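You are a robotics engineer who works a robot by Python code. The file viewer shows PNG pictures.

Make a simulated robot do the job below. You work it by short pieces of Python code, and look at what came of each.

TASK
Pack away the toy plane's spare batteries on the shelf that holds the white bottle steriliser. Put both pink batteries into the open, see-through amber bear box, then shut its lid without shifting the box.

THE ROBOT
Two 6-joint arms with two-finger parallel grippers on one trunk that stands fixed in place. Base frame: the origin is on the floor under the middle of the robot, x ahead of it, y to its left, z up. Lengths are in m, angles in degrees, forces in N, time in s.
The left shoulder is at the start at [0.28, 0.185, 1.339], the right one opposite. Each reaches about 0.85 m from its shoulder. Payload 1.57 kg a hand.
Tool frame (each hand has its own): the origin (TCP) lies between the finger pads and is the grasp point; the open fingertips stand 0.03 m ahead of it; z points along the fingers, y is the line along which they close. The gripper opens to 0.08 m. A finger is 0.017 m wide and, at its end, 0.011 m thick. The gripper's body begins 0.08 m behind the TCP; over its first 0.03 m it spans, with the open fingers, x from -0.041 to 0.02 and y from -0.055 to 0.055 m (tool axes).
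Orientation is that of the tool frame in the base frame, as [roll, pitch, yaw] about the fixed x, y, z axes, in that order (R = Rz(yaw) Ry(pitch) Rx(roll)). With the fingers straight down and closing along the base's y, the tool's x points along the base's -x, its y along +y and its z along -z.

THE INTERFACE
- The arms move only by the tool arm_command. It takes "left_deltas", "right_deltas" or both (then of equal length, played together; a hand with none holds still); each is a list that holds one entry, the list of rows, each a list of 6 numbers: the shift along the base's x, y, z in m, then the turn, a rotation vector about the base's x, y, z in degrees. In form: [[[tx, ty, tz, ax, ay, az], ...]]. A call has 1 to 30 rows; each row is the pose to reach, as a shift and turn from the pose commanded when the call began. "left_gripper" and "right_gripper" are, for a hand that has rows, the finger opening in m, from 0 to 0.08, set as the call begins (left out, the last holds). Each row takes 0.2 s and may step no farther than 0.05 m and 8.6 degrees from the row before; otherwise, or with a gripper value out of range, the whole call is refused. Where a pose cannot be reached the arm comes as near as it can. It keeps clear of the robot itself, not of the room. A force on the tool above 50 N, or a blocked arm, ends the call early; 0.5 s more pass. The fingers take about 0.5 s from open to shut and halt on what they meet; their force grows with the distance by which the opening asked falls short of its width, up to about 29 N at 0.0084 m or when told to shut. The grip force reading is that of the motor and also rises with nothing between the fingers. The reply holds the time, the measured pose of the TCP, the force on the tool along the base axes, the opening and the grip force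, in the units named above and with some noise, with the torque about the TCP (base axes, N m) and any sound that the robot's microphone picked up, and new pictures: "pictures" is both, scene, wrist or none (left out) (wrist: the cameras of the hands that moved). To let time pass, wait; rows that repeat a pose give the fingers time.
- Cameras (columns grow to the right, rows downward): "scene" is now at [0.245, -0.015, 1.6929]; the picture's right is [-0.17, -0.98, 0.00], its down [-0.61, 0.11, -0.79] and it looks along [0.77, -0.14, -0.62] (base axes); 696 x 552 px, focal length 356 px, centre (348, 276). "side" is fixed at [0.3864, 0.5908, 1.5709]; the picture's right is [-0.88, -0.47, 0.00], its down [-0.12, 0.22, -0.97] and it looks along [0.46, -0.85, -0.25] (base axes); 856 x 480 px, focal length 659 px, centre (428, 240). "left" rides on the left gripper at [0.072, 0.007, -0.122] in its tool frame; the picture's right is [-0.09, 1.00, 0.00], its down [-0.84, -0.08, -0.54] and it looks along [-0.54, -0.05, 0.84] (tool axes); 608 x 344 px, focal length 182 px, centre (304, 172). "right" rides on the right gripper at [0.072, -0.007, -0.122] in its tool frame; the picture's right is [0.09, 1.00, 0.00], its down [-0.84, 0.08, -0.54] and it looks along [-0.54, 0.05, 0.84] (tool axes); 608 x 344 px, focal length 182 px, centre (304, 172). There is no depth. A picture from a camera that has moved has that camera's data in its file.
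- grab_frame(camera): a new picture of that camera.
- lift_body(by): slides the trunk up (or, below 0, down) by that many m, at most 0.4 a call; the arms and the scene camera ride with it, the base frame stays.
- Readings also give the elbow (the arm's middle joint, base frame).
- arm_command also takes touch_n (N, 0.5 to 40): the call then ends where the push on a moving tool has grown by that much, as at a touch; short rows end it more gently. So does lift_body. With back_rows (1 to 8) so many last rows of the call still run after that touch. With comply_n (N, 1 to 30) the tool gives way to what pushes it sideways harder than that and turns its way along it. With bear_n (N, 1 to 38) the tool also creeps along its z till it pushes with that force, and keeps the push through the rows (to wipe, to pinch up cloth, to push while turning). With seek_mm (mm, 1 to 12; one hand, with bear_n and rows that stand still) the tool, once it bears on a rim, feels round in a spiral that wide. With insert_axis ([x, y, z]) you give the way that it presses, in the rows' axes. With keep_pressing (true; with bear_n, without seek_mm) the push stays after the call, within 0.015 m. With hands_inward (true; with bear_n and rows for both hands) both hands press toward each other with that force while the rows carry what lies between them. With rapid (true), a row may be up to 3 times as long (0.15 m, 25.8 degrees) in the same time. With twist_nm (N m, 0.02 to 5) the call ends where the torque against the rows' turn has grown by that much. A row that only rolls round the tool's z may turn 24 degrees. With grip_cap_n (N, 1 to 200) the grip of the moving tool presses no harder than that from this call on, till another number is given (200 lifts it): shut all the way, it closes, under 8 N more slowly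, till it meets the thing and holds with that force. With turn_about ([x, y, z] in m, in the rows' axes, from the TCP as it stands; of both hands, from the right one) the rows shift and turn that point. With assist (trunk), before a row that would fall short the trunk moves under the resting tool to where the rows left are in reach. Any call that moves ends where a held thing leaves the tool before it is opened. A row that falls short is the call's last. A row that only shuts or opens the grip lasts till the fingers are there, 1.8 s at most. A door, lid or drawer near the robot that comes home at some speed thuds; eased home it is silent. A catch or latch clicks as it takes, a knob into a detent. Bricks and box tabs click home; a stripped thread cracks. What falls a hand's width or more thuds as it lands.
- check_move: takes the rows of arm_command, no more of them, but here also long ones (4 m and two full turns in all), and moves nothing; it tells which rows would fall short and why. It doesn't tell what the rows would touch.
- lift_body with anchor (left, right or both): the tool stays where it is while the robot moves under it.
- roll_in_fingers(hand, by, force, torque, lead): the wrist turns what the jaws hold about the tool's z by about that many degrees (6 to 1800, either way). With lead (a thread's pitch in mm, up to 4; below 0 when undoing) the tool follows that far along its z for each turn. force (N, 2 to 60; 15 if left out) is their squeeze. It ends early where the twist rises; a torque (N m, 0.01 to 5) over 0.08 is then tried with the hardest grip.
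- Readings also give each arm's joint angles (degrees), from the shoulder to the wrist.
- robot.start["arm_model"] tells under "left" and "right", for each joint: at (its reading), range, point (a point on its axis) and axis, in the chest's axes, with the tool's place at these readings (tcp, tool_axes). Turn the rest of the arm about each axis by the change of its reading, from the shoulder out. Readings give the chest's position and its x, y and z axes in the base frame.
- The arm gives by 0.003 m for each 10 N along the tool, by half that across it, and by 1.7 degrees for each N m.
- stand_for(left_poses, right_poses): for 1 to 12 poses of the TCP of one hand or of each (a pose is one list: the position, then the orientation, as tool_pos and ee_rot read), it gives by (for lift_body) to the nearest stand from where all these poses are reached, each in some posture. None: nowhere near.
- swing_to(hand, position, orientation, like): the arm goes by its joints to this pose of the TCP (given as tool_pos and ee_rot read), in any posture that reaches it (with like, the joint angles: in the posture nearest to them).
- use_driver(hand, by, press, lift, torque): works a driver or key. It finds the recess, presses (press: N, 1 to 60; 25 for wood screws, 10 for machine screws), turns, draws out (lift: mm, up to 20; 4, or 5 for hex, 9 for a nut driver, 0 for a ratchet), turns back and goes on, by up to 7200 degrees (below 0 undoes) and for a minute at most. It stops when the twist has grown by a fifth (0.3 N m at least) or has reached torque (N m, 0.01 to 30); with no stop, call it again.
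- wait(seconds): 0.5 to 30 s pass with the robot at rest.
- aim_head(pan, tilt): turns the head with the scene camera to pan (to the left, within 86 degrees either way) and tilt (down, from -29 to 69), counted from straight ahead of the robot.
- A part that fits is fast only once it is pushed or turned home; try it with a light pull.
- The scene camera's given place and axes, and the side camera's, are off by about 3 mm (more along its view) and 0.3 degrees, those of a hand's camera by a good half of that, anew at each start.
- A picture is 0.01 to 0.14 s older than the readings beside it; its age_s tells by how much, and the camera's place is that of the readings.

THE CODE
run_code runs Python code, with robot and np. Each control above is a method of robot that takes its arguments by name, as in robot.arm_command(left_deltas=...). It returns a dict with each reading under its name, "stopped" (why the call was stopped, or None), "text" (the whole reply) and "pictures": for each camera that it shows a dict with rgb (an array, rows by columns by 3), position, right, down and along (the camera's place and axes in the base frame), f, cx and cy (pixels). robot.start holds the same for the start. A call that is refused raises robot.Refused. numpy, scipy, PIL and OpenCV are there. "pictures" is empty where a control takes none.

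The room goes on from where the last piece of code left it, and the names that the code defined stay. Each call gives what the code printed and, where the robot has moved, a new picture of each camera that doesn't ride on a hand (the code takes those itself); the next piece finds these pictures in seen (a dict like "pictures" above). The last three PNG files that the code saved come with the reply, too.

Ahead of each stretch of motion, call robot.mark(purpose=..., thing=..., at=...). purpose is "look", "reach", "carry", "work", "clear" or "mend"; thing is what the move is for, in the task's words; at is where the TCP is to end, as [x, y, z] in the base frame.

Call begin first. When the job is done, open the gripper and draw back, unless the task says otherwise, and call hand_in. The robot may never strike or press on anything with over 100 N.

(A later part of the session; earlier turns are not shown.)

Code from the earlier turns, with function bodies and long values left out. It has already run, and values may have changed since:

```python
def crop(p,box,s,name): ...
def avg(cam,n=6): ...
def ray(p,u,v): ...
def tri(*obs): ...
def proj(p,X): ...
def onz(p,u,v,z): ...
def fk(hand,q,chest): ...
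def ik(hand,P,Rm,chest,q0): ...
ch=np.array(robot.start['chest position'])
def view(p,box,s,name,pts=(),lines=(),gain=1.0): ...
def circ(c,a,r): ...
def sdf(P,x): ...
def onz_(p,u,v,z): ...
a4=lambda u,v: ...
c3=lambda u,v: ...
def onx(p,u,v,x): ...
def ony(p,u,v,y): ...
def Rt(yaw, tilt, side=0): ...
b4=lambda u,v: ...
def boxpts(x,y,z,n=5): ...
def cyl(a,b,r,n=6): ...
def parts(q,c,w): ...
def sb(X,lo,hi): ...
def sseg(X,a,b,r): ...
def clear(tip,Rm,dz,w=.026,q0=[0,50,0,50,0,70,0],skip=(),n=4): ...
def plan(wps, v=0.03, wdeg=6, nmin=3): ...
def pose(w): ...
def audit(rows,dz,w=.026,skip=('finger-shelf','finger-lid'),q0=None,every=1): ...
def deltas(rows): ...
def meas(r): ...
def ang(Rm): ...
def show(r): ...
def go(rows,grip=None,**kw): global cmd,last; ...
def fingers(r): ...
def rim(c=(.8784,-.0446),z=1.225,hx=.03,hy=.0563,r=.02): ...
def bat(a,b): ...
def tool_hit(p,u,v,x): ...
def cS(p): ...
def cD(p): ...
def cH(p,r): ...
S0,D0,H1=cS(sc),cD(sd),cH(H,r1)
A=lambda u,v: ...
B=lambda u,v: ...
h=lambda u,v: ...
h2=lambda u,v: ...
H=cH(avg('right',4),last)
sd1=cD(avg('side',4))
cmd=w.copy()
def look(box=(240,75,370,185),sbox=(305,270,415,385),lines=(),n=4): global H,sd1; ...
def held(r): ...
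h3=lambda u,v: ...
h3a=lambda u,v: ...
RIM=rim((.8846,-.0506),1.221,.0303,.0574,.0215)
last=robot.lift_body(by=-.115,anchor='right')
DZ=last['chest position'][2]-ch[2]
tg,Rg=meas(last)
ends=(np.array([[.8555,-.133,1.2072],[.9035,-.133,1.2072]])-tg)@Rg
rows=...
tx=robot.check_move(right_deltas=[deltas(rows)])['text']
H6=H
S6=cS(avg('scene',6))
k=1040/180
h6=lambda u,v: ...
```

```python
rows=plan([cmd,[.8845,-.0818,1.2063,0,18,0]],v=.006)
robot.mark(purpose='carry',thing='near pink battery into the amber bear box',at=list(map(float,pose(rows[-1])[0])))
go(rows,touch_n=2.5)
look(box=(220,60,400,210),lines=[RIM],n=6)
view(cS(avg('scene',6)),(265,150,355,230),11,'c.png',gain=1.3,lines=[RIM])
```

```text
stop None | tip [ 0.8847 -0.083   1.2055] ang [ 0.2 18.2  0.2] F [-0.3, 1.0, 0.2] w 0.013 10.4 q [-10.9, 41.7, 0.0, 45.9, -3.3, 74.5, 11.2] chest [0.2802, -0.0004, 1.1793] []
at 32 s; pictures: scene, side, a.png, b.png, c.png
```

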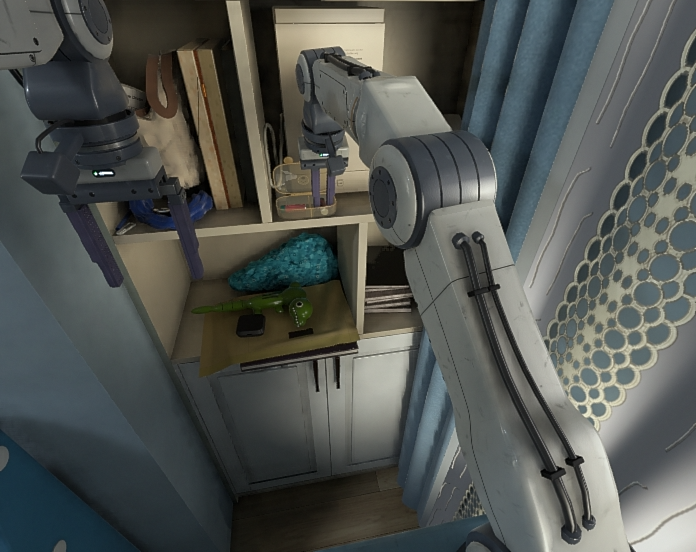

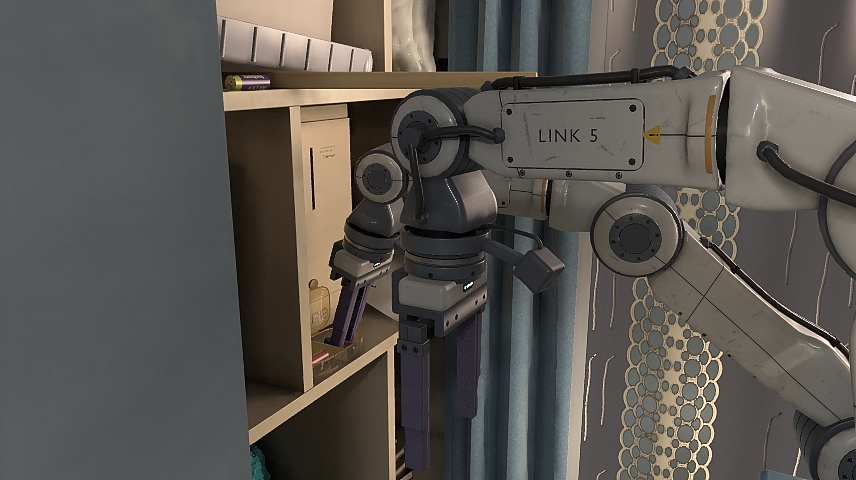

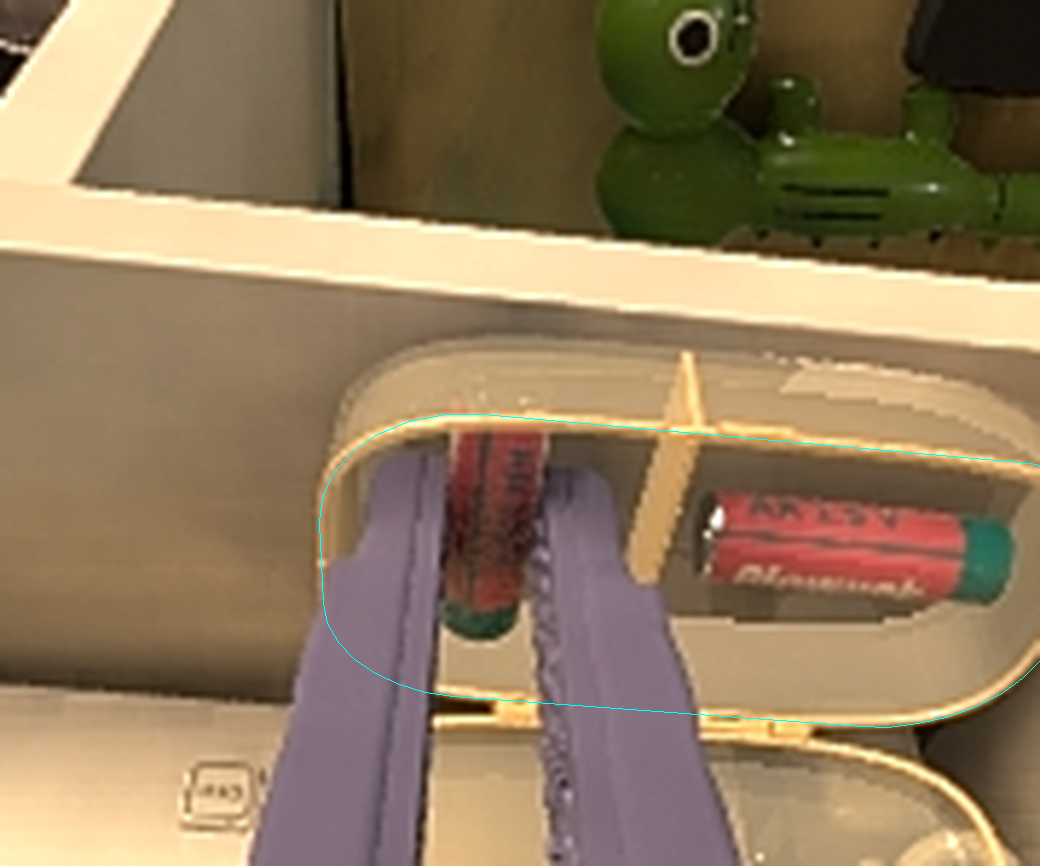

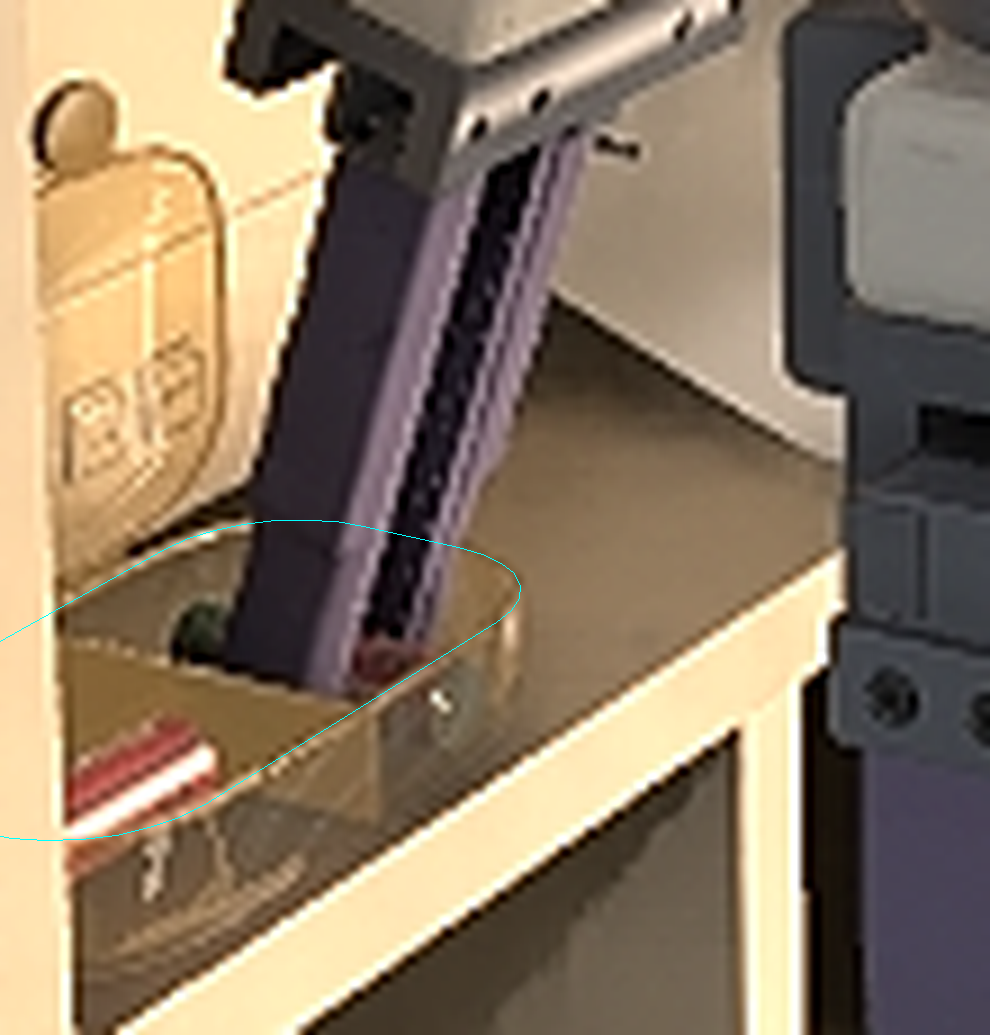

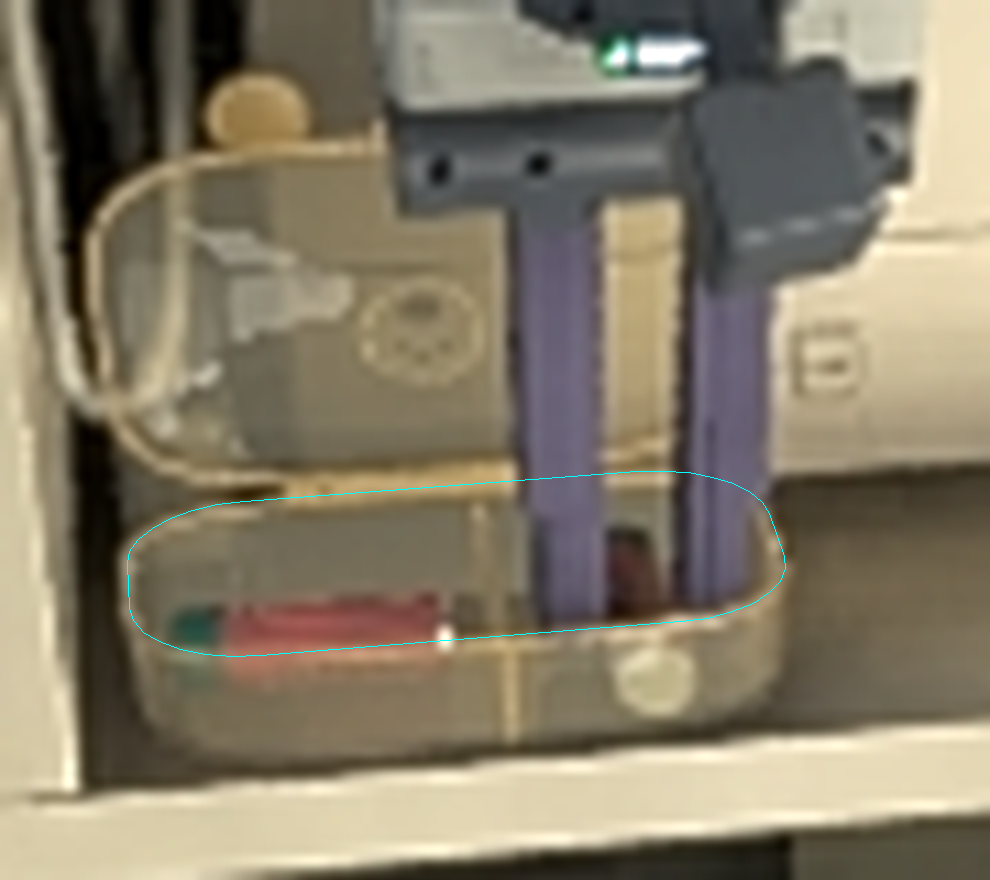

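```python
e=lambda u,v:(D0,305+u/9,270+v/9)
print('ear top/bottom',ony(*e(78,80),-.0769),ony(*e(70,176),-.0769))
print('ear front face in H3',[ony(*h3(*p),-.0769) for p in[(132,540),(107,535),(200,555)]])
print('lid rim corner, back',onz(*h3(180,465),1.2835),onz(*h3(140,465),1.2835),onz(*h3(108,380),1.28))
r1_=plan([cmd,[.8835,-.0818,1.225,0,19,0],[.883,-.0815,1.245,0,22,1]],v=.014)
r2_=plan([r1_[-1],[.888,-.079,1.295,0,33,7],[.908,-.077,1.314,0,38,9],[.9315,-.077,1.310,0,38,9]],v=.016,wdeg=4)
audit(np.vstack([r1_,r2_]),DZ,w=0,skip=['finger-shelf']);print(robot.check_move(right_deltas=[deltas(np.vstack([r1_,r2_]))])['text'])
```

```text
ear top/bottom [ 0.92   -0.0769  1.2981] [ 0.9223 -0.0769  1.2827]
ear front face in H3 [array([ 0.9224, -0.0769,  1.2887]), array([ 0.9251, -0.0769,  1.2885]), array([ 0.915 , -0.0769,  1.2893])]
lid rim corner, back [ 0.9179 -0.0832  1.2835] [ 0.9222 -0.0825  1.2835] [ 0.925  -0.0895  1.28  ]
[ 0.884 -0.082  1.214  0.    18.261  0.   ] [-11.  42.   0.  43.  -4.  77.  11.] 0.0 [(21, 'finger-lid'), (40, 'body-lid'), (46, 'wrist-ceil')]
[ 0.883 -0.082  1.226  0.    19.052  0.002] [-11.  42.   0.  42.  -4.  77.  11.] 0.0 [(21, 'finger-lid'), (40, 'wrist-ceil'), (51, 'body-lid')]
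[ 0.883 -0.082  1.237  0.    20.503  0.424] [-11.  40.   0.  43.  -4.  76.  12.] 0.0 [(22, 'finger-lid'), (37, 'wrist-ceil'), (45, 'fore-stick')]
[ 0.883 -0.082  1.245  0.    22.     1.   ] [-11.  38.   0.  45.  -3.  74.  12.] 0.0 [(22, 'finger-lid'), (38, 'wrist-ceil'), (39, 'fore-stick')]
[ 0.883 -0.081  1.253  0.    23.543  1.938] [-11.  37.   0.  48.  -3.  72.  12.] 0.0 [(22, 'finger-lid'), (33, 'fore-stick'), (37, 'wrist-stick')]
[ 0.884 -0.081  1.269  0.    26.938  3.912] [-10.  33.   0.  52.  -1.  68.  11.] 0.0 [(21, 'finger-lid'), (22, 'fore-stick'), (29, 'wrist-stick')]
[ 0.886 -0.08   1.283  0.    30.124  5.62 ] [-10.  31.   0.  55.  -0.  64.  11.] 0.0 [(14, 'fore-stick'), (20, 'finger-lid'), (23, 'wrist-stick')]
[ 0.888 -0.079  1.295  0.    33.118  7.053] [-10.  29.   0.  57.   1.  60.  12.] 0.0 [(8, 'fore-stick'), (18, 'finger-lid'), (18, 'wrist-stick')]
[ 0.897 -0.078  1.309  0.    36.521  8.437] [-9. 28.  0. 58.  1. 57. 12.] 0.0 [(6, 'fore-stick'), (15, 'finger-lid'), (16, 'wrist-stick')]
[ 0.91  -0.077  1.314  0.    38.     9.   ] [-9. 30.  0. 54.  2. 57. 12.] 0.0 [(8, 'fore-stick'), (11, 'finger-lid'), (20, 'wrist-stick')]
[ 0.925 -0.077  1.312  0.    38.     9.   ] [-9. 34.  0. 48.  2. 59. 12.] 0.0 [(6, 'finger-lid'), (14, 'finger-ster'), (16, 'fore-stick')]
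[ 0.932 -0.077  1.31   0.    38.     9.   ] [-9. 35.  0. 45.  2. 60. 12.] 0.0 [(3, 'finger-lid'), (7, 'finger-ster'), (22, 'fore-stick')]
every row is in reach
at 32 s; pictures: scene, side
```

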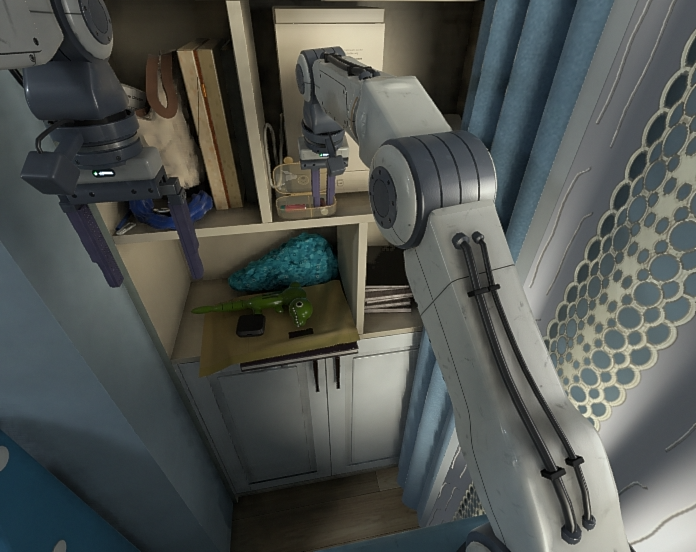

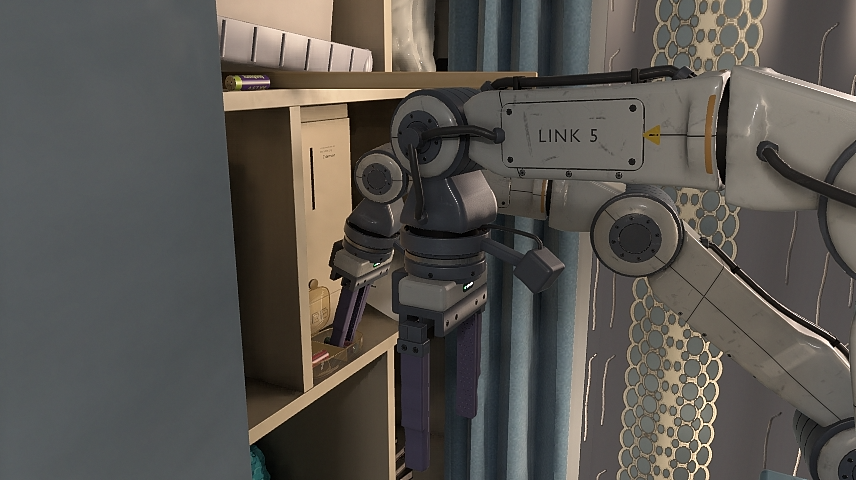

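```python
r1_=plan([cmd,[.8835,-.0818,1.225,0,19,0],[.885,-.0815,1.245,0,23,3]],v=.014)
r2_=plan([r1_[-1],[.895,-.079,1.292,0,38,14],[.911,-.077,1.313,0,42,17],[.9315,-.076,1.310,0,38,17]],v=.016,wdeg=4)
audit(np.vstack([r1_,r2_]),DZ,w=0,skip=['finger-shelf']);print(robot.check_move(right_deltas=[deltas(np.vstack([r1_,r2_]))])['text'])
audit(np.array([[.932,-.076,1.296,0,33,16],[.90,-.076,1.292,0,33,16],[.875,-.076,1.28,0,30,16],[.86,-.07,1.26,0,22,12],[.868,-.051,1.24,0,16,5],[.868,-.051,1.234,0,16,0]]),DZ,w=0,skip=['finger-shelf','finger-lid'])
```

```text
[ 0.884 -0.082  1.214  0.    18.233  0.   ] [-11.  42.   0.  43.  -4.  77.  11.] 0.0 [(21, 'finger-lid'), (40, 'body-lid'), (46, 'wrist-ceil')]
[ 0.884 -0.082  1.226  0.    19.059  0.005] [-11.  42.   0.  42.  -4.  77.  11.] 0.0 [(21, 'finger-lid'), (40, 'wrist-ceil'), (51, 'body-lid')]
[ 0.884 -0.082  1.237  0.    20.94   1.273] [-11.  40.   0.  44.  -3.  75.  11.] 0.0 [(21, 'finger-lid'), (39, 'wrist-ceil'), (45, 'fore-stick')]
[ 0.885 -0.082  1.245  0.    23.     3.   ] [-10.  37.   0.  48.  -1.  72.  11.] 0.0 [(20, 'finger-lid'), (39, 'fore-stick'), (42, 'wrist-ceil')]
[ 0.885 -0.081  1.248  0.    24.285  3.933] [-10.  36.   0.  51.  -1.  69.  11.] 0.0 [(20, 'finger-lid'), (35, 'fore-stick'), (46, 'wrist-stick')]
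[ 0.886 -0.081  1.255  0.    27.006  5.913] [-9. 33.  0. 56.  1. 64. 11.] 0.0 [(20, 'finger-lid'), (30, 'fore-stick'), (45, 'wrist-stick')]
[ 0.887 -0.081  1.263  0.    30.078  8.157] [-9. 30.  0. 60.  3. 59. 10.] 0.0 [(19, 'finger-lid'), (27, 'fore-stick'), (44, 'wrist-stick')]
[ 0.889 -0.08   1.273  0.    32.949 10.264] [-8. 28.  0. 64.  5. 55.  9.] 0.0 [(17, 'finger-lid'), (25, 'fore-stick'), (44, 'wrist-stick')]
[ 0.892 -0.08   1.282  0.    35.632 12.244] [-8. 26.  0. 66.  7. 51.  9.] 0.0 [(14, 'finger-lid'), (23, 'fore-stick'), (43, 'wrist-stick')]
[ 0.895 -0.079  1.293  0.    38.147 14.11 ] [-7. 25.  0. 68.  9. 48.  9.] 0.0 [(11, 'finger-lid'), (22, 'fore-stick'), (42, 'wrist-stick')]
[ 0.903 -0.078  1.307  0.    40.924 16.191] [-7. 24.  0. 67. 11. 46.  8.] 0.0 [(10, 'finger-lid'), (20, 'fore-stick'), (36, 'finger-ster')]
[ 0.914 -0.077  1.313  0.    41.882 17.   ] [-7. 26.  0. 64. 11. 47.  9.] 0.0 [(7, 'finger-lid'), (21, 'fore-stick'), (25, 'finger-ster')]
[ 0.925 -0.076  1.312  0.    39.702 17.   ] [-6. 31.  0. 55. 11. 53.  9.] 0.0 [(3, 'finger-lid'), (13, 'finger-ster'), (25, 'fore-stick')]
[ 0.932 -0.076  1.31   0.    38.    17.   ] [-6. 34.  0. 49. 11. 57.  9.] 0.0 [(2, 'finger-lid'), (7, 'finger-ster'), (30, 'fore-stick')]
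every row is in reach
[ 0.932 -0.076  1.296  0.    33.    16.   ] [-6. 40.  0. 39. 11. 67.  9.] 0.0 [(6, 'finger-ster'), (29, 'flange-ceil'), (29, 'wrist-ceil')]
[ 0.9   -0.076  1.292  0.    33.    16.   ] [-6. 30.  0. 57. 12. 59.  8.] 0.0 [(26, 'fore-stick'), (38, 'finger-ster'), (51, 'wrist-stick')]
[ 0.875 -0.076  1.28   0.    30.    16.   ] [-6. 27.  0. 63. 13. 59.  7.] 0.0 [(25, 'fore-stick'), (49, 'wrist-stick'), (63, 'finger-ster')]
[ 0.86 -0.07  1.26  0.   22.   12.  ] [-8. 31.  0. 56.  9. 69.  9.] 0.0 [(26, 'fore-stick'), (45, 'wrist-stick'), (58, 'wrist-ceil')]
[ 0.868 -0.051  1.24   0.    16.     5.   ] [-12.  43.   0.  36.   1.  84.  13.] 0.0 [(30, 'wrist-ceil'), (35, 'wrist-stick'), (37, 'body-div')]
[ 0.868 -0.051  1.234  0.    16.     0.   ] [-15.  45.   0.  34.  -4.  86.  14.] 0.0 [(27, 'body-div'), (31, 'wrist-ceil'), (33, 'flange-div')]
at 32 s; pictures: scene, side
```

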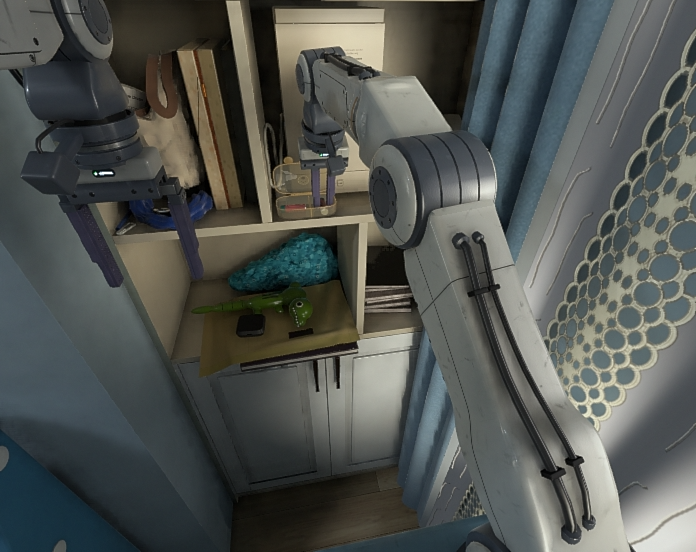

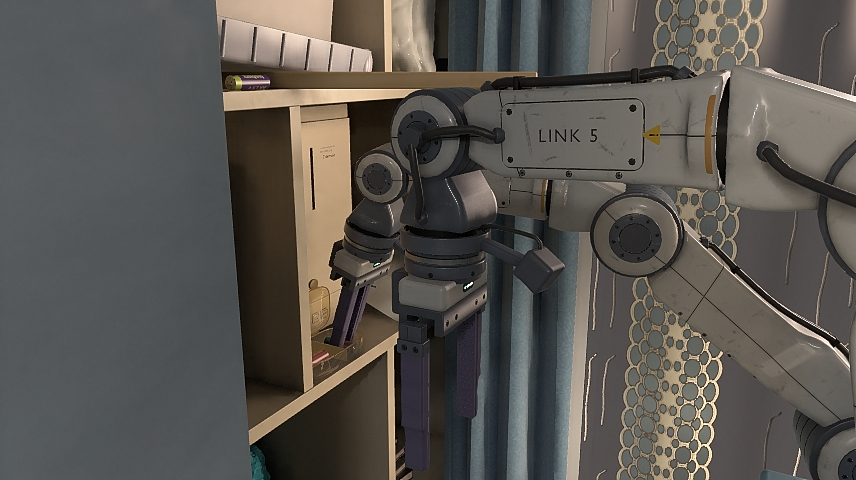

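```python
robot.mark(purpose='clear',thing='near pink battery in the box',at=list(map(float,pose(r1_[-1])[0])))
go([cmd],.0185)
go(r1_)
r2_=plan([cmd,[.894,-.079,1.292,0,38,14],[.911,-.077,1.314,0,42,17],[.931,-.076,1.311,0,37,17]],v=.016,wdeg=4)
robot.mark(purpose='reach',thing='lid of the amber bear box',at=list(map(float,pose(r2_[-1])[0])))
go(r2_,0.0)
look(box=(190,0,430,190),sbox=(295,250,395,385),lines=fingers(last),n=6)
view(cS(avg('scene',6)),(265,130,355,230),10,'c.png',gain=1.3,lines=[RIM])
```

```text
stop None | tip [ 0.8846 -0.083   1.2055] ang [ 0.1 18.2  0.1] F [0.6, -0.7, 1.6] w 0.0166 0.0 q [-10.9, 41.6, 0.0, 46.0, -3.4, 74.5, 11.2] chest [0.2802, -0.0004, 1.1793] []
stop None | tip [ 0.8867 -0.0807  1.2452] ang [-0.2 22.9  2.8] F [-0.2, -0.3, 0.8] w 0.0192 0.1 q [-10.4, 37.1, 0.0, 48.2, -1.8, 71.7, 11.4] chest [0.2802, -0.0004, 1.1793] []
stop None | tip [ 0.9311 -0.0766  1.3105] ang [-0.2 37.1 16.9] F [-0.5, -0.1, -0.5] w 0.0 3.1 q [-5.8, 34.6, 0.0, 47.3, 11.4, 59.3, 9.3] chest [0.2801, -0.0004, 1.1793] []
at 37 s; pictures: scene, side, a.png, b.png, c.png
```

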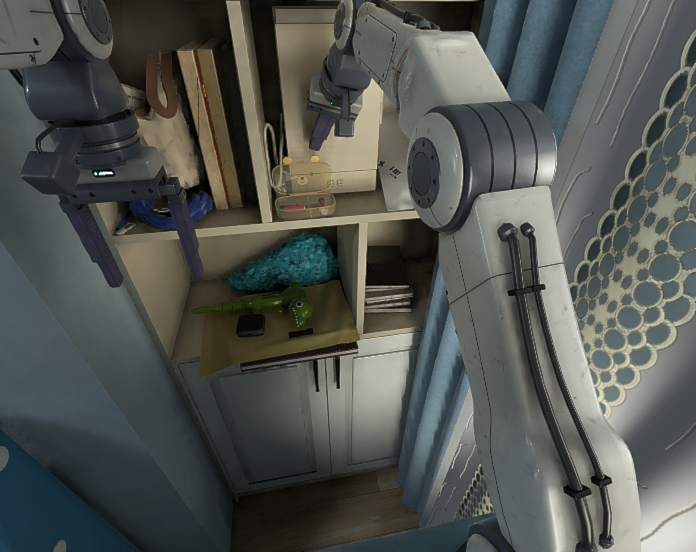

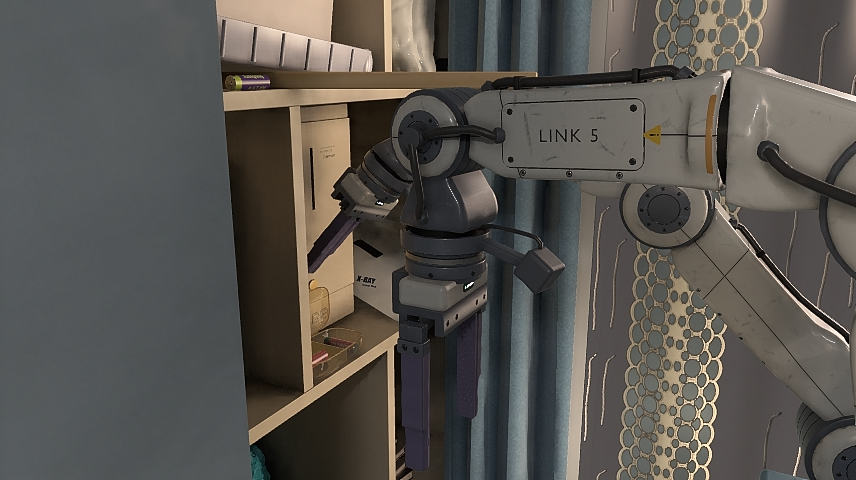

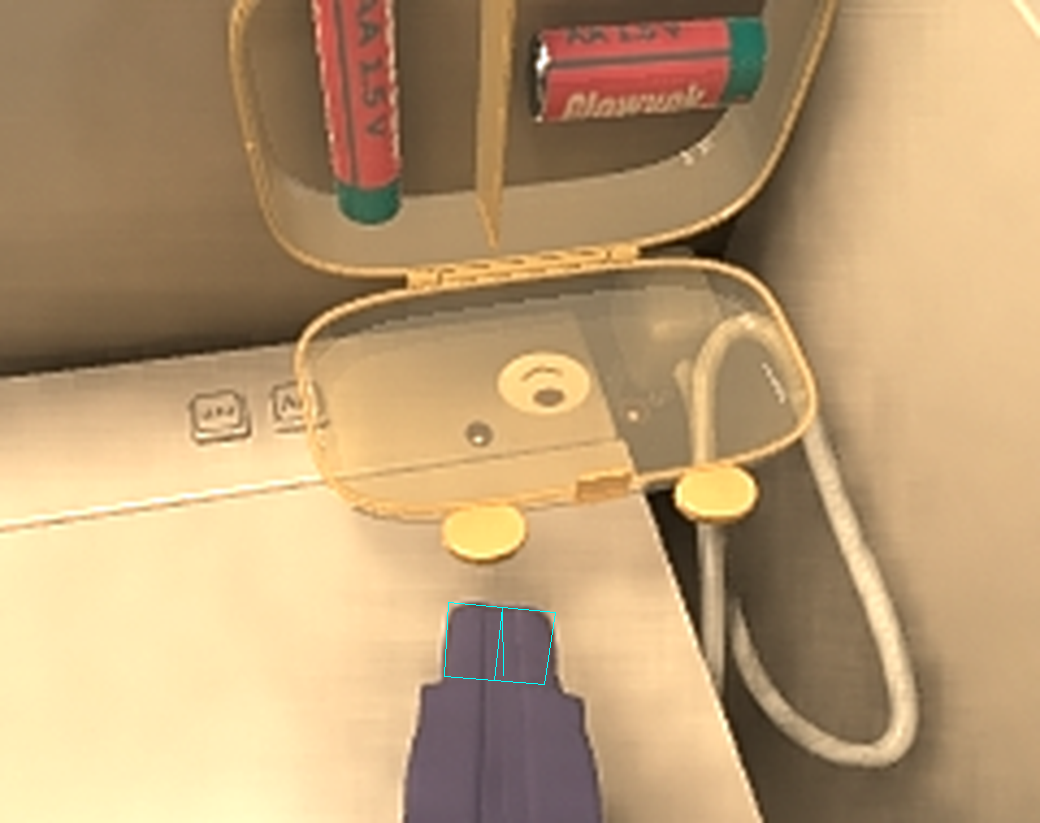

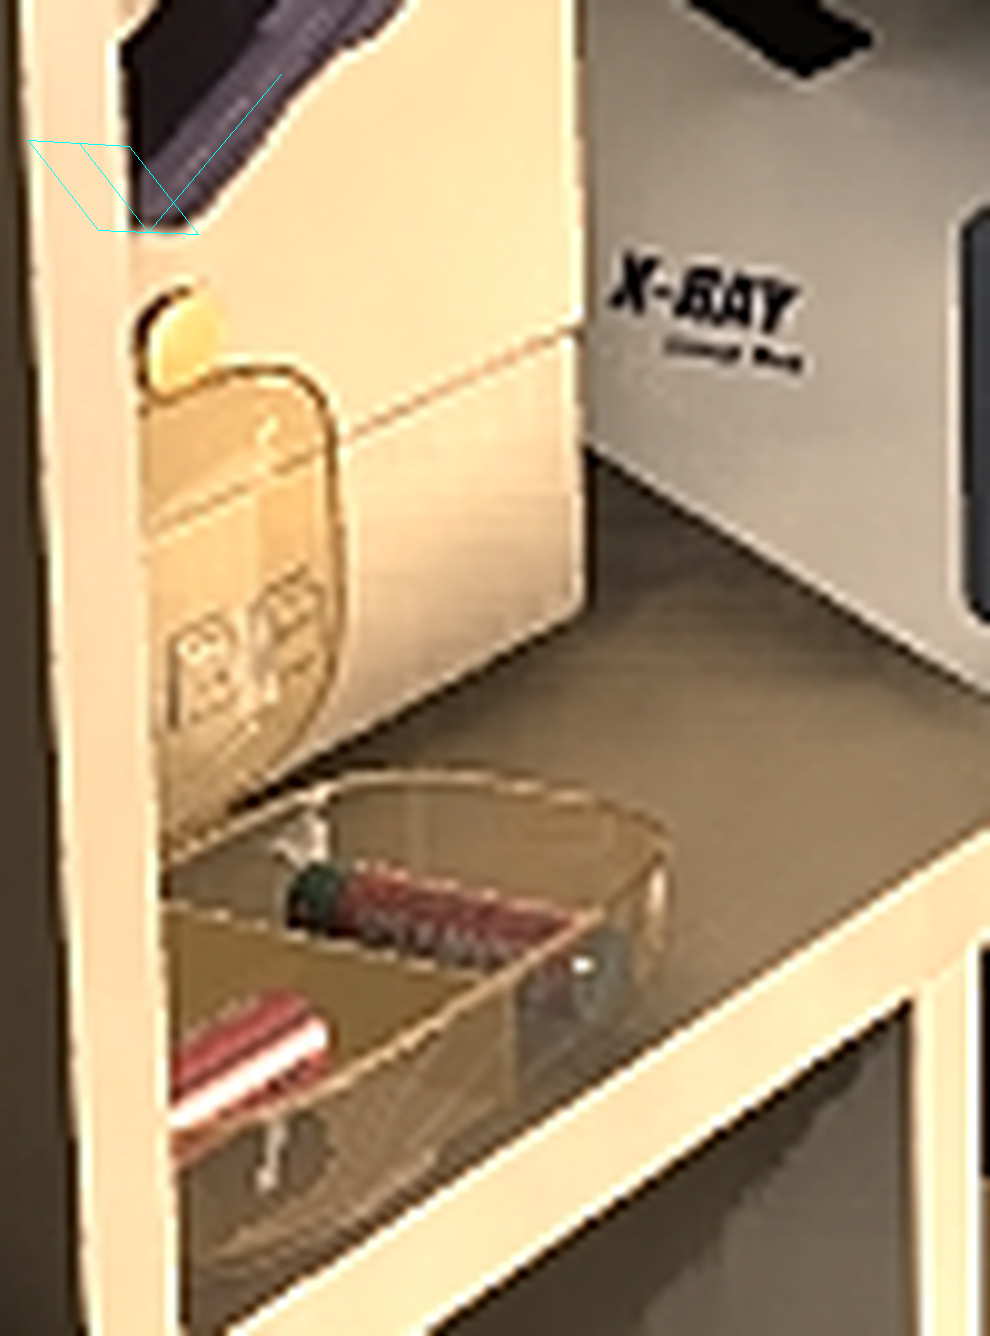

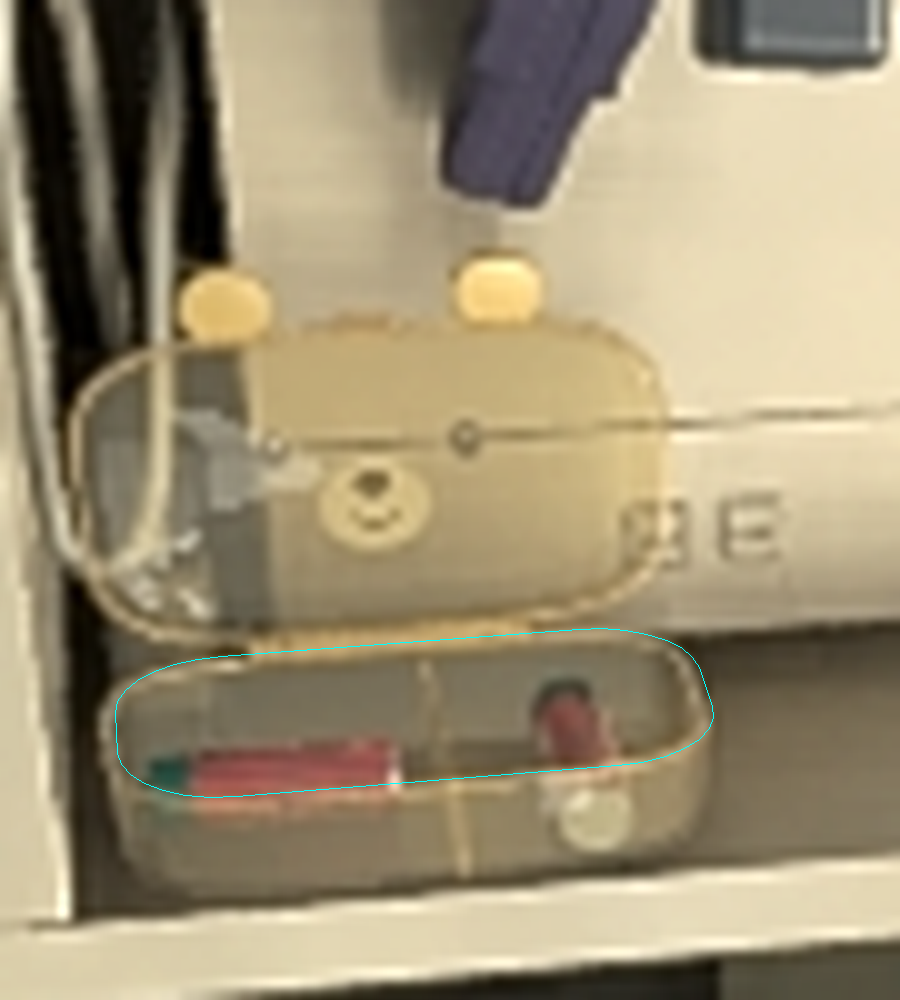

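```python
D7=cD(avg('side',10));H7=H;r7=last
HX,HZ=.9162,1.2225
def lidpt(th,r,h,y):
    a=np.radians(th);return np.array([HX-r*np.sin(a)+h*np.cos(a),y,HZ+r*np.cos(a)+h*np.sin(a)])
def wp(th,r,h,y,tilt,side):
    return np.r_[lidpt(th,r,h,y)-Rt(0,tilt,side)[:,0]*.0085,0,tilt,side]
rows=plan([cmd,wp(-4.5,.0725,.004,-.0765,33,16),wp(0,.069,.004,-.0765,32,16),wp(11,.069,.004,-.0765,31,16)],v=.006,wdeg=3)
audit(rows,DZ,w=0);tx=robot.check_move(right_deltas=[deltas(rows)])['text'];print(tx);assert 'every row' in tx
robot.mark(purpose='work',thing='shut the lid of the amber bear box',at=list(map(float,pose(rows[-1])[0])))
go(rows,touch_n=3)
def lidlines(th):
    return [[lidpt(th,HX-p[0],0,p[1]) for p in RIM]]+[[lidpt(th,.068+.008*np.cos(a),0,y+.008*np.sin(a)) for a in np.linspace(0,2*np.pi,20)] for y in(-.0767,-.0247)]
look(box=(190,0,430,190),sbox=(295,250,395,385),lines=[RIM]+lidlines(13),n=6)
view(D7,(295,250,395,385),9.9,'c.png',gain=1.5,lines=[RIM]+lidlines(-3))
```

```text
[ 0.932 -0.077  1.308  0.    35.95  16.675] [-6. 37.  0. 44. 11. 62.  9.] 0.0 [(6, 'finger-ster'), (30, 'flange-ceil'), (34, 'fore-stick')]
[ 0.933 -0.077  1.302  0.    34.11  16.158] [-5. 39.  0. 39. 11. 66.  9.] 0.0 [(5, 'finger-ster'), (27, 'flange-ceil'), (30, 'wrist-ceil')]
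[ 0.933 -0.078  1.298  0.    32.821 16.   ] [-5. 41.  0. 36. 11. 68.  9.] 0.0 [(5, 'finger-ster'), (26, 'flange-ceil'), (26, 'wrist-ceil')]
[ 0.928 -0.078  1.296  0.    32.012 16.   ] [-5. 40.  0. 38. 11. 68.  9.] 0.0 [(10, 'finger-ster'), (28, 'flange-ceil'), (28, 'wrist-ceil')]
[ 0.922 -0.078  1.295  0.    31.474 16.   ] [-5. 39.  0. 40. 12. 68.  9.] 0.0 [(15, 'finger-ster'), (30, 'flange-ceil'), (31, 'wrist-ceil')]
[ 0.917 -0.078  1.295  0.    31.091 16.   ] [-5. 37.  0. 42. 12. 68.  9.] 0.0 [(21, 'finger-ster'), (31, 'flange-ceil'), (34, 'wrist-ceil')]
[ 0.914 -0.078  1.295  0.    31.    16.   ] [-5. 37.  0. 44. 12. 67.  8.] 0.0 [(23, 'finger-ster'), (33, 'flange-ceil'), (36, 'fore-stick')]
every row is in reach
stop None | tip [ 0.9125 -0.0768  1.2943] ang [-0.1 31.3 16.2] F [-0.1, 0.5, 0.1] w 0.0 2.5 q [-5.3, 35.6, 0.0, 45.7, 12.0, 65.9, 8.2] chest [0.2802, -0.0004, 1.1793] []
at 39 s; pictures: scene, side, a.png, b.png, c.png
```

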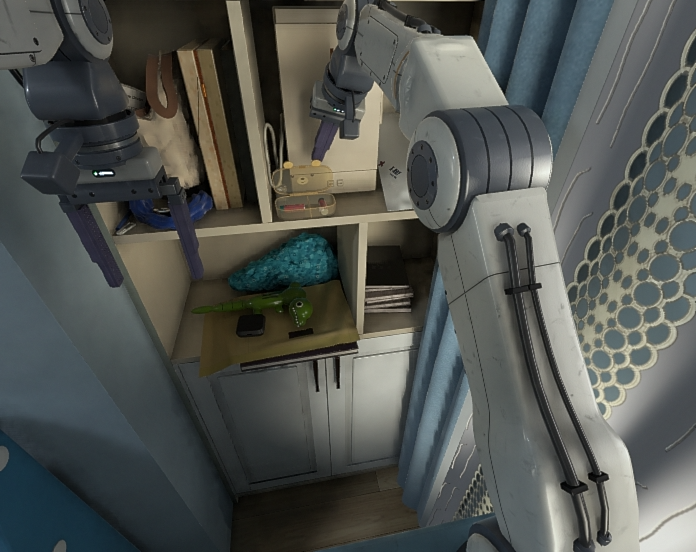

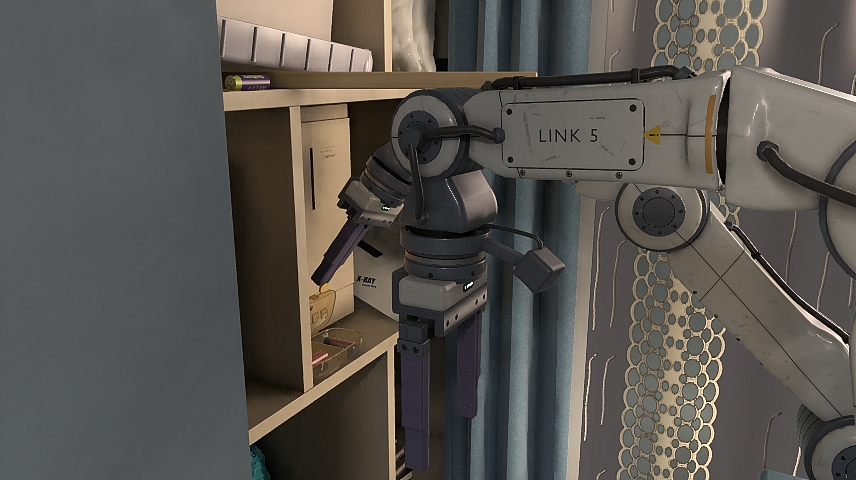

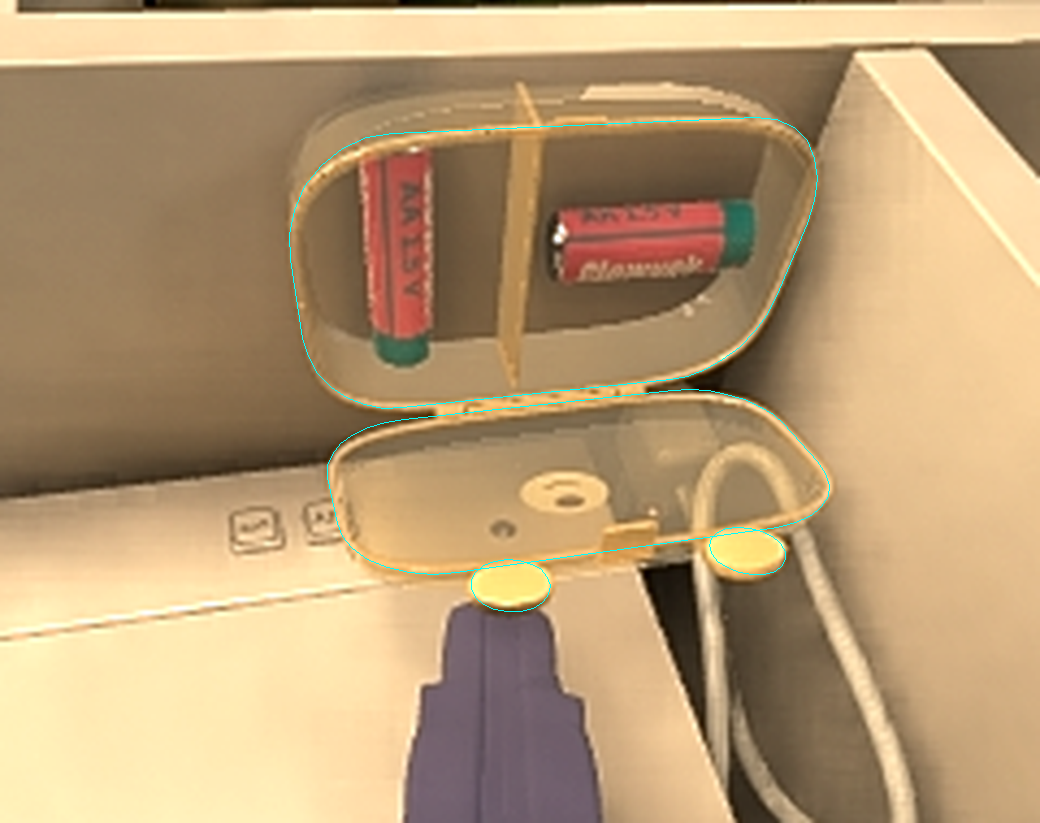

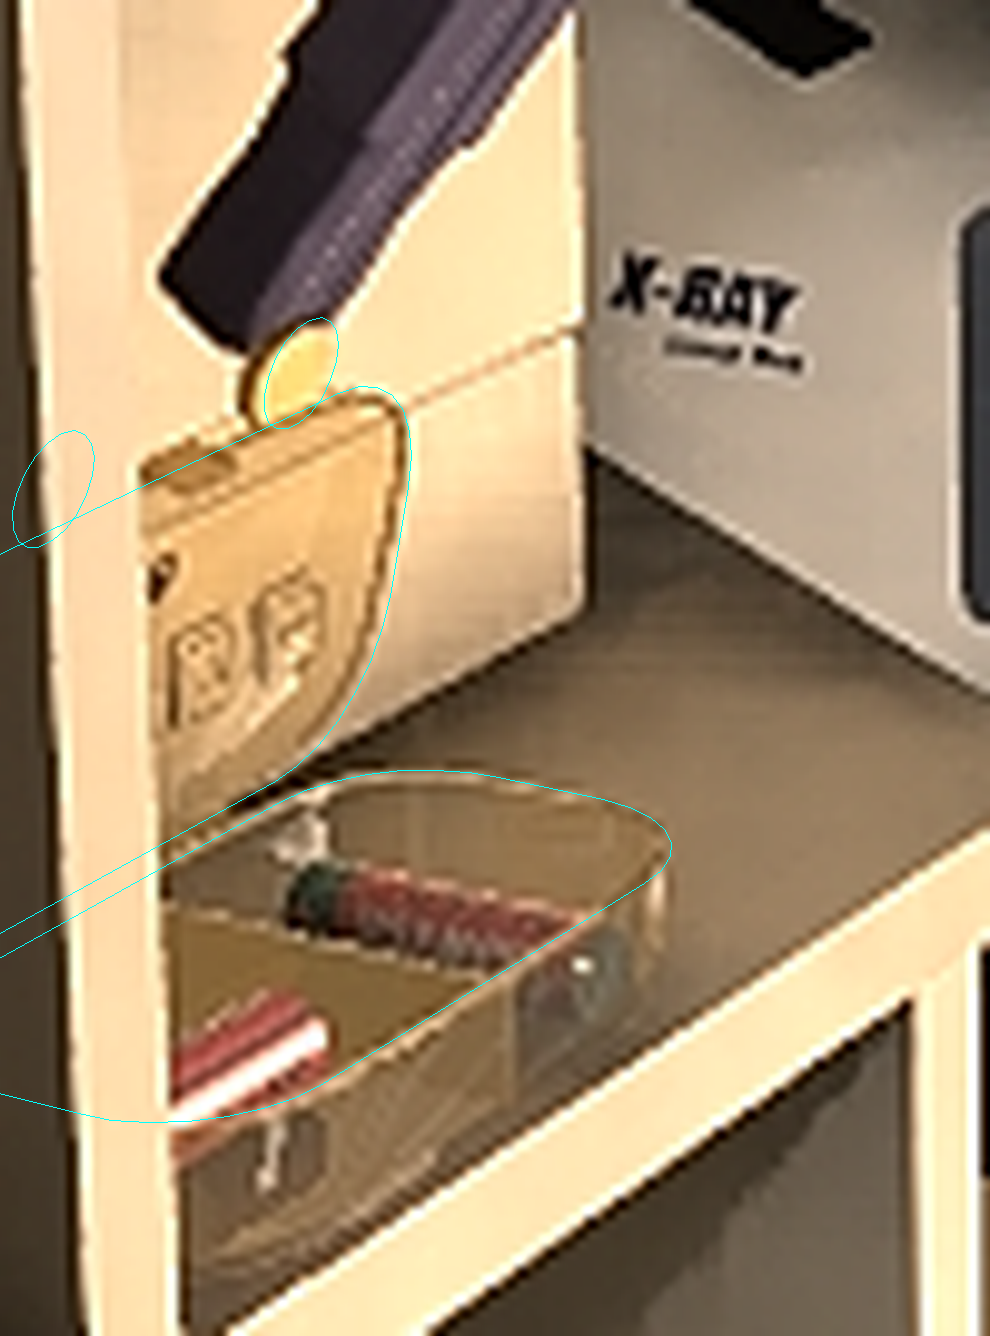

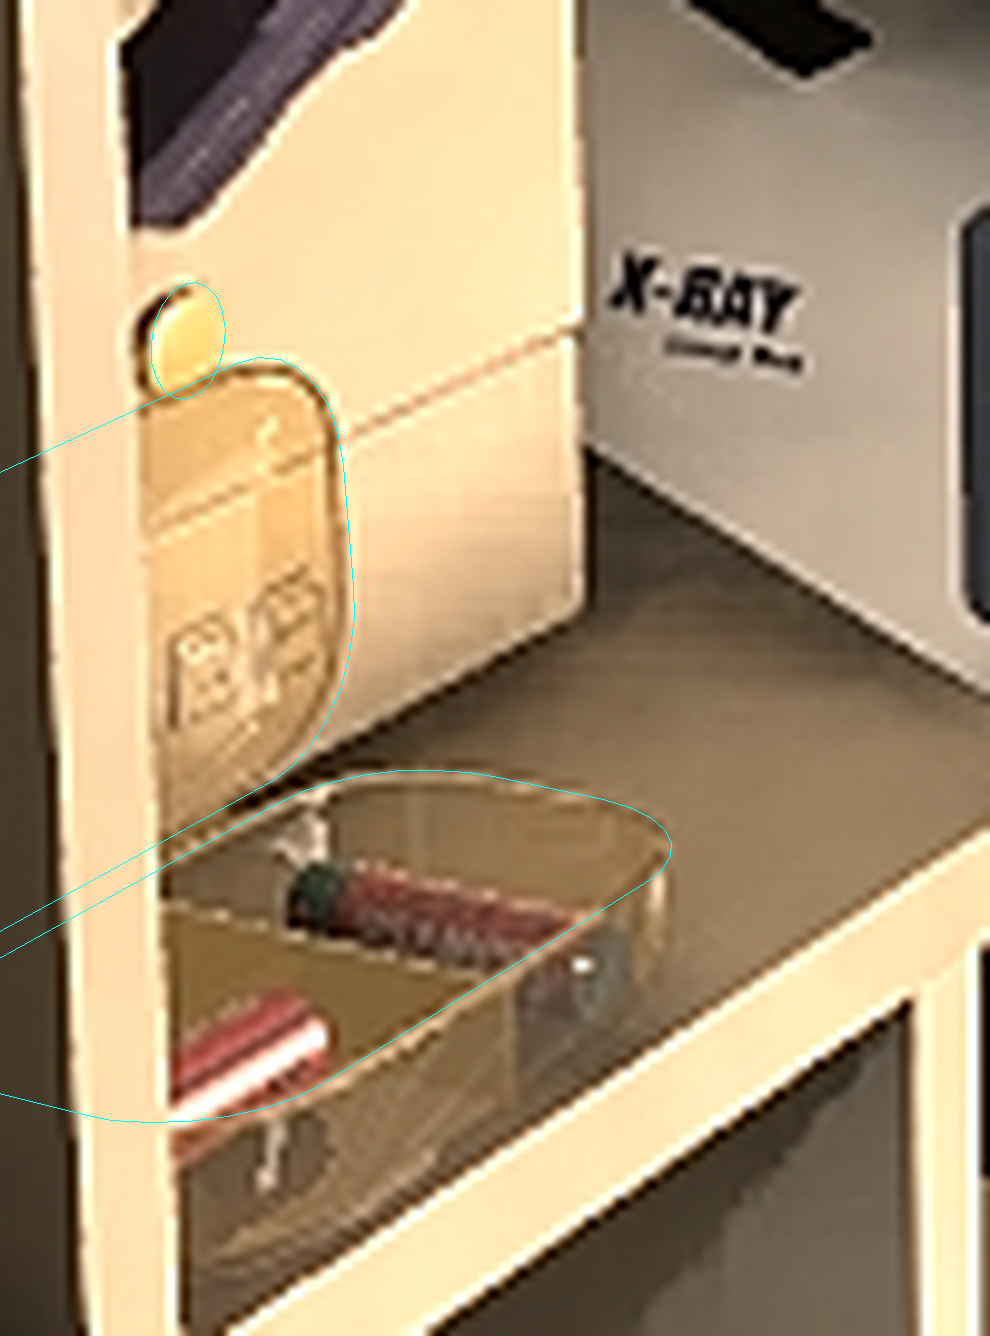

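```python
rows=plan([cmd]+[wp(t,.069,.004,-.0765,ti,si) for t,ti,si in[(22,30,16),(35,29,15),(48,27,13),(62,24,11)]],v=.009,wdeg=3)
audit(rows,DZ,w=0);tx=robot.check_move(right_deltas=[deltas(rows)])['text'];print(tx);assert 'every row' in tx
robot.mark(purpose='work',thing='shut the lid of the amber bear box',at=list(map(float,pose(rows[-1])[0])))
go(rows,touch_n=3)
look(box=(210,40,430,210),sbox=(295,270,395,385),lines=[RIM]+lidlines(62),n=6)
view(cS(avg('scene',6)),(265,150,355,230),11,'c.png',gain=1.3)
```

```text
[ 0.911 -0.078  1.295  0.    30.74  16.   ] [-5. 36.  0. 45. 12. 67.  8.] 0.0 [(27, 'finger-ster'), (34, 'flange-ceil'), (34, 'fore-stick')]
[ 0.904 -0.078  1.293  0.    30.186 16.   ] [-5. 34.  0. 48. 12. 66.  8.] 0.0 [(31, 'fore-stick'), (34, 'finger-ster'), (38, 'flange-ceil')]
[ 0.896 -0.078  1.29   0.    29.665 15.826] [-5. 33.  0. 51. 12. 65.  8.] 0.0 [(29, 'fore-stick'), (41, 'finger-ster'), (44, 'flange-ceil')]
[ 0.889 -0.078  1.286  0.    29.167 15.184] [-6. 31.  0. 54. 11. 64.  8.] 0.0 [(26, 'fore-stick'), (48, 'finger-ster'), (50, 'flange-ceil')]
[ 0.882 -0.077  1.282  0.    28.364 14.328] [-6. 30.  0. 56. 11. 64.  8.] 0.0 [(25, 'fore-stick'), (49, 'wrist-stick'), (54, 'flange-ceil')]
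[ 0.876 -0.077  1.277  0.    27.241 13.208] [-7. 30.  0. 57.  9. 64.  8.] 0.0 [(24, 'fore-stick'), (46, 'wrist-stick'), (58, 'flange-ceil')]
[ 0.871 -0.077  1.271  0.    25.974 12.223] [-7. 30.  0. 58.  9. 65.  8.] 0.0 [(24, 'fore-stick'), (45, 'wrist-stick'), (61, 'flange-ceil')]
[ 0.867 -0.077  1.265  0.    24.641 11.368] [-7. 30.  0. 58.  8. 66.  8.] 0.0 [(24, 'fore-stick'), (45, 'wrist-stick'), (61, 'wrist-ceil')]
[ 0.865 -0.077  1.262  0.    24.    11.   ] [-8. 30.  0. 58.  7. 67.  8.] 0.0 [(25, 'fore-stick'), (45, 'wrist-stick'), (61, 'wrist-ceil')]
every row is in reach
stop None | tip [ 0.8667 -0.0766  1.2608] ang [-0.1 24.  10.9] F [0.4, 0.0, -0.5] w 0.0 2.7 q [-7.5, 30.1, 0.0, 58.1, 7.3, 66.5, 8.6] chest [0.2801, -0.0004, 1.1793] []
at 42 s; pictures: scene, side, a.png, b.png, c.png
```

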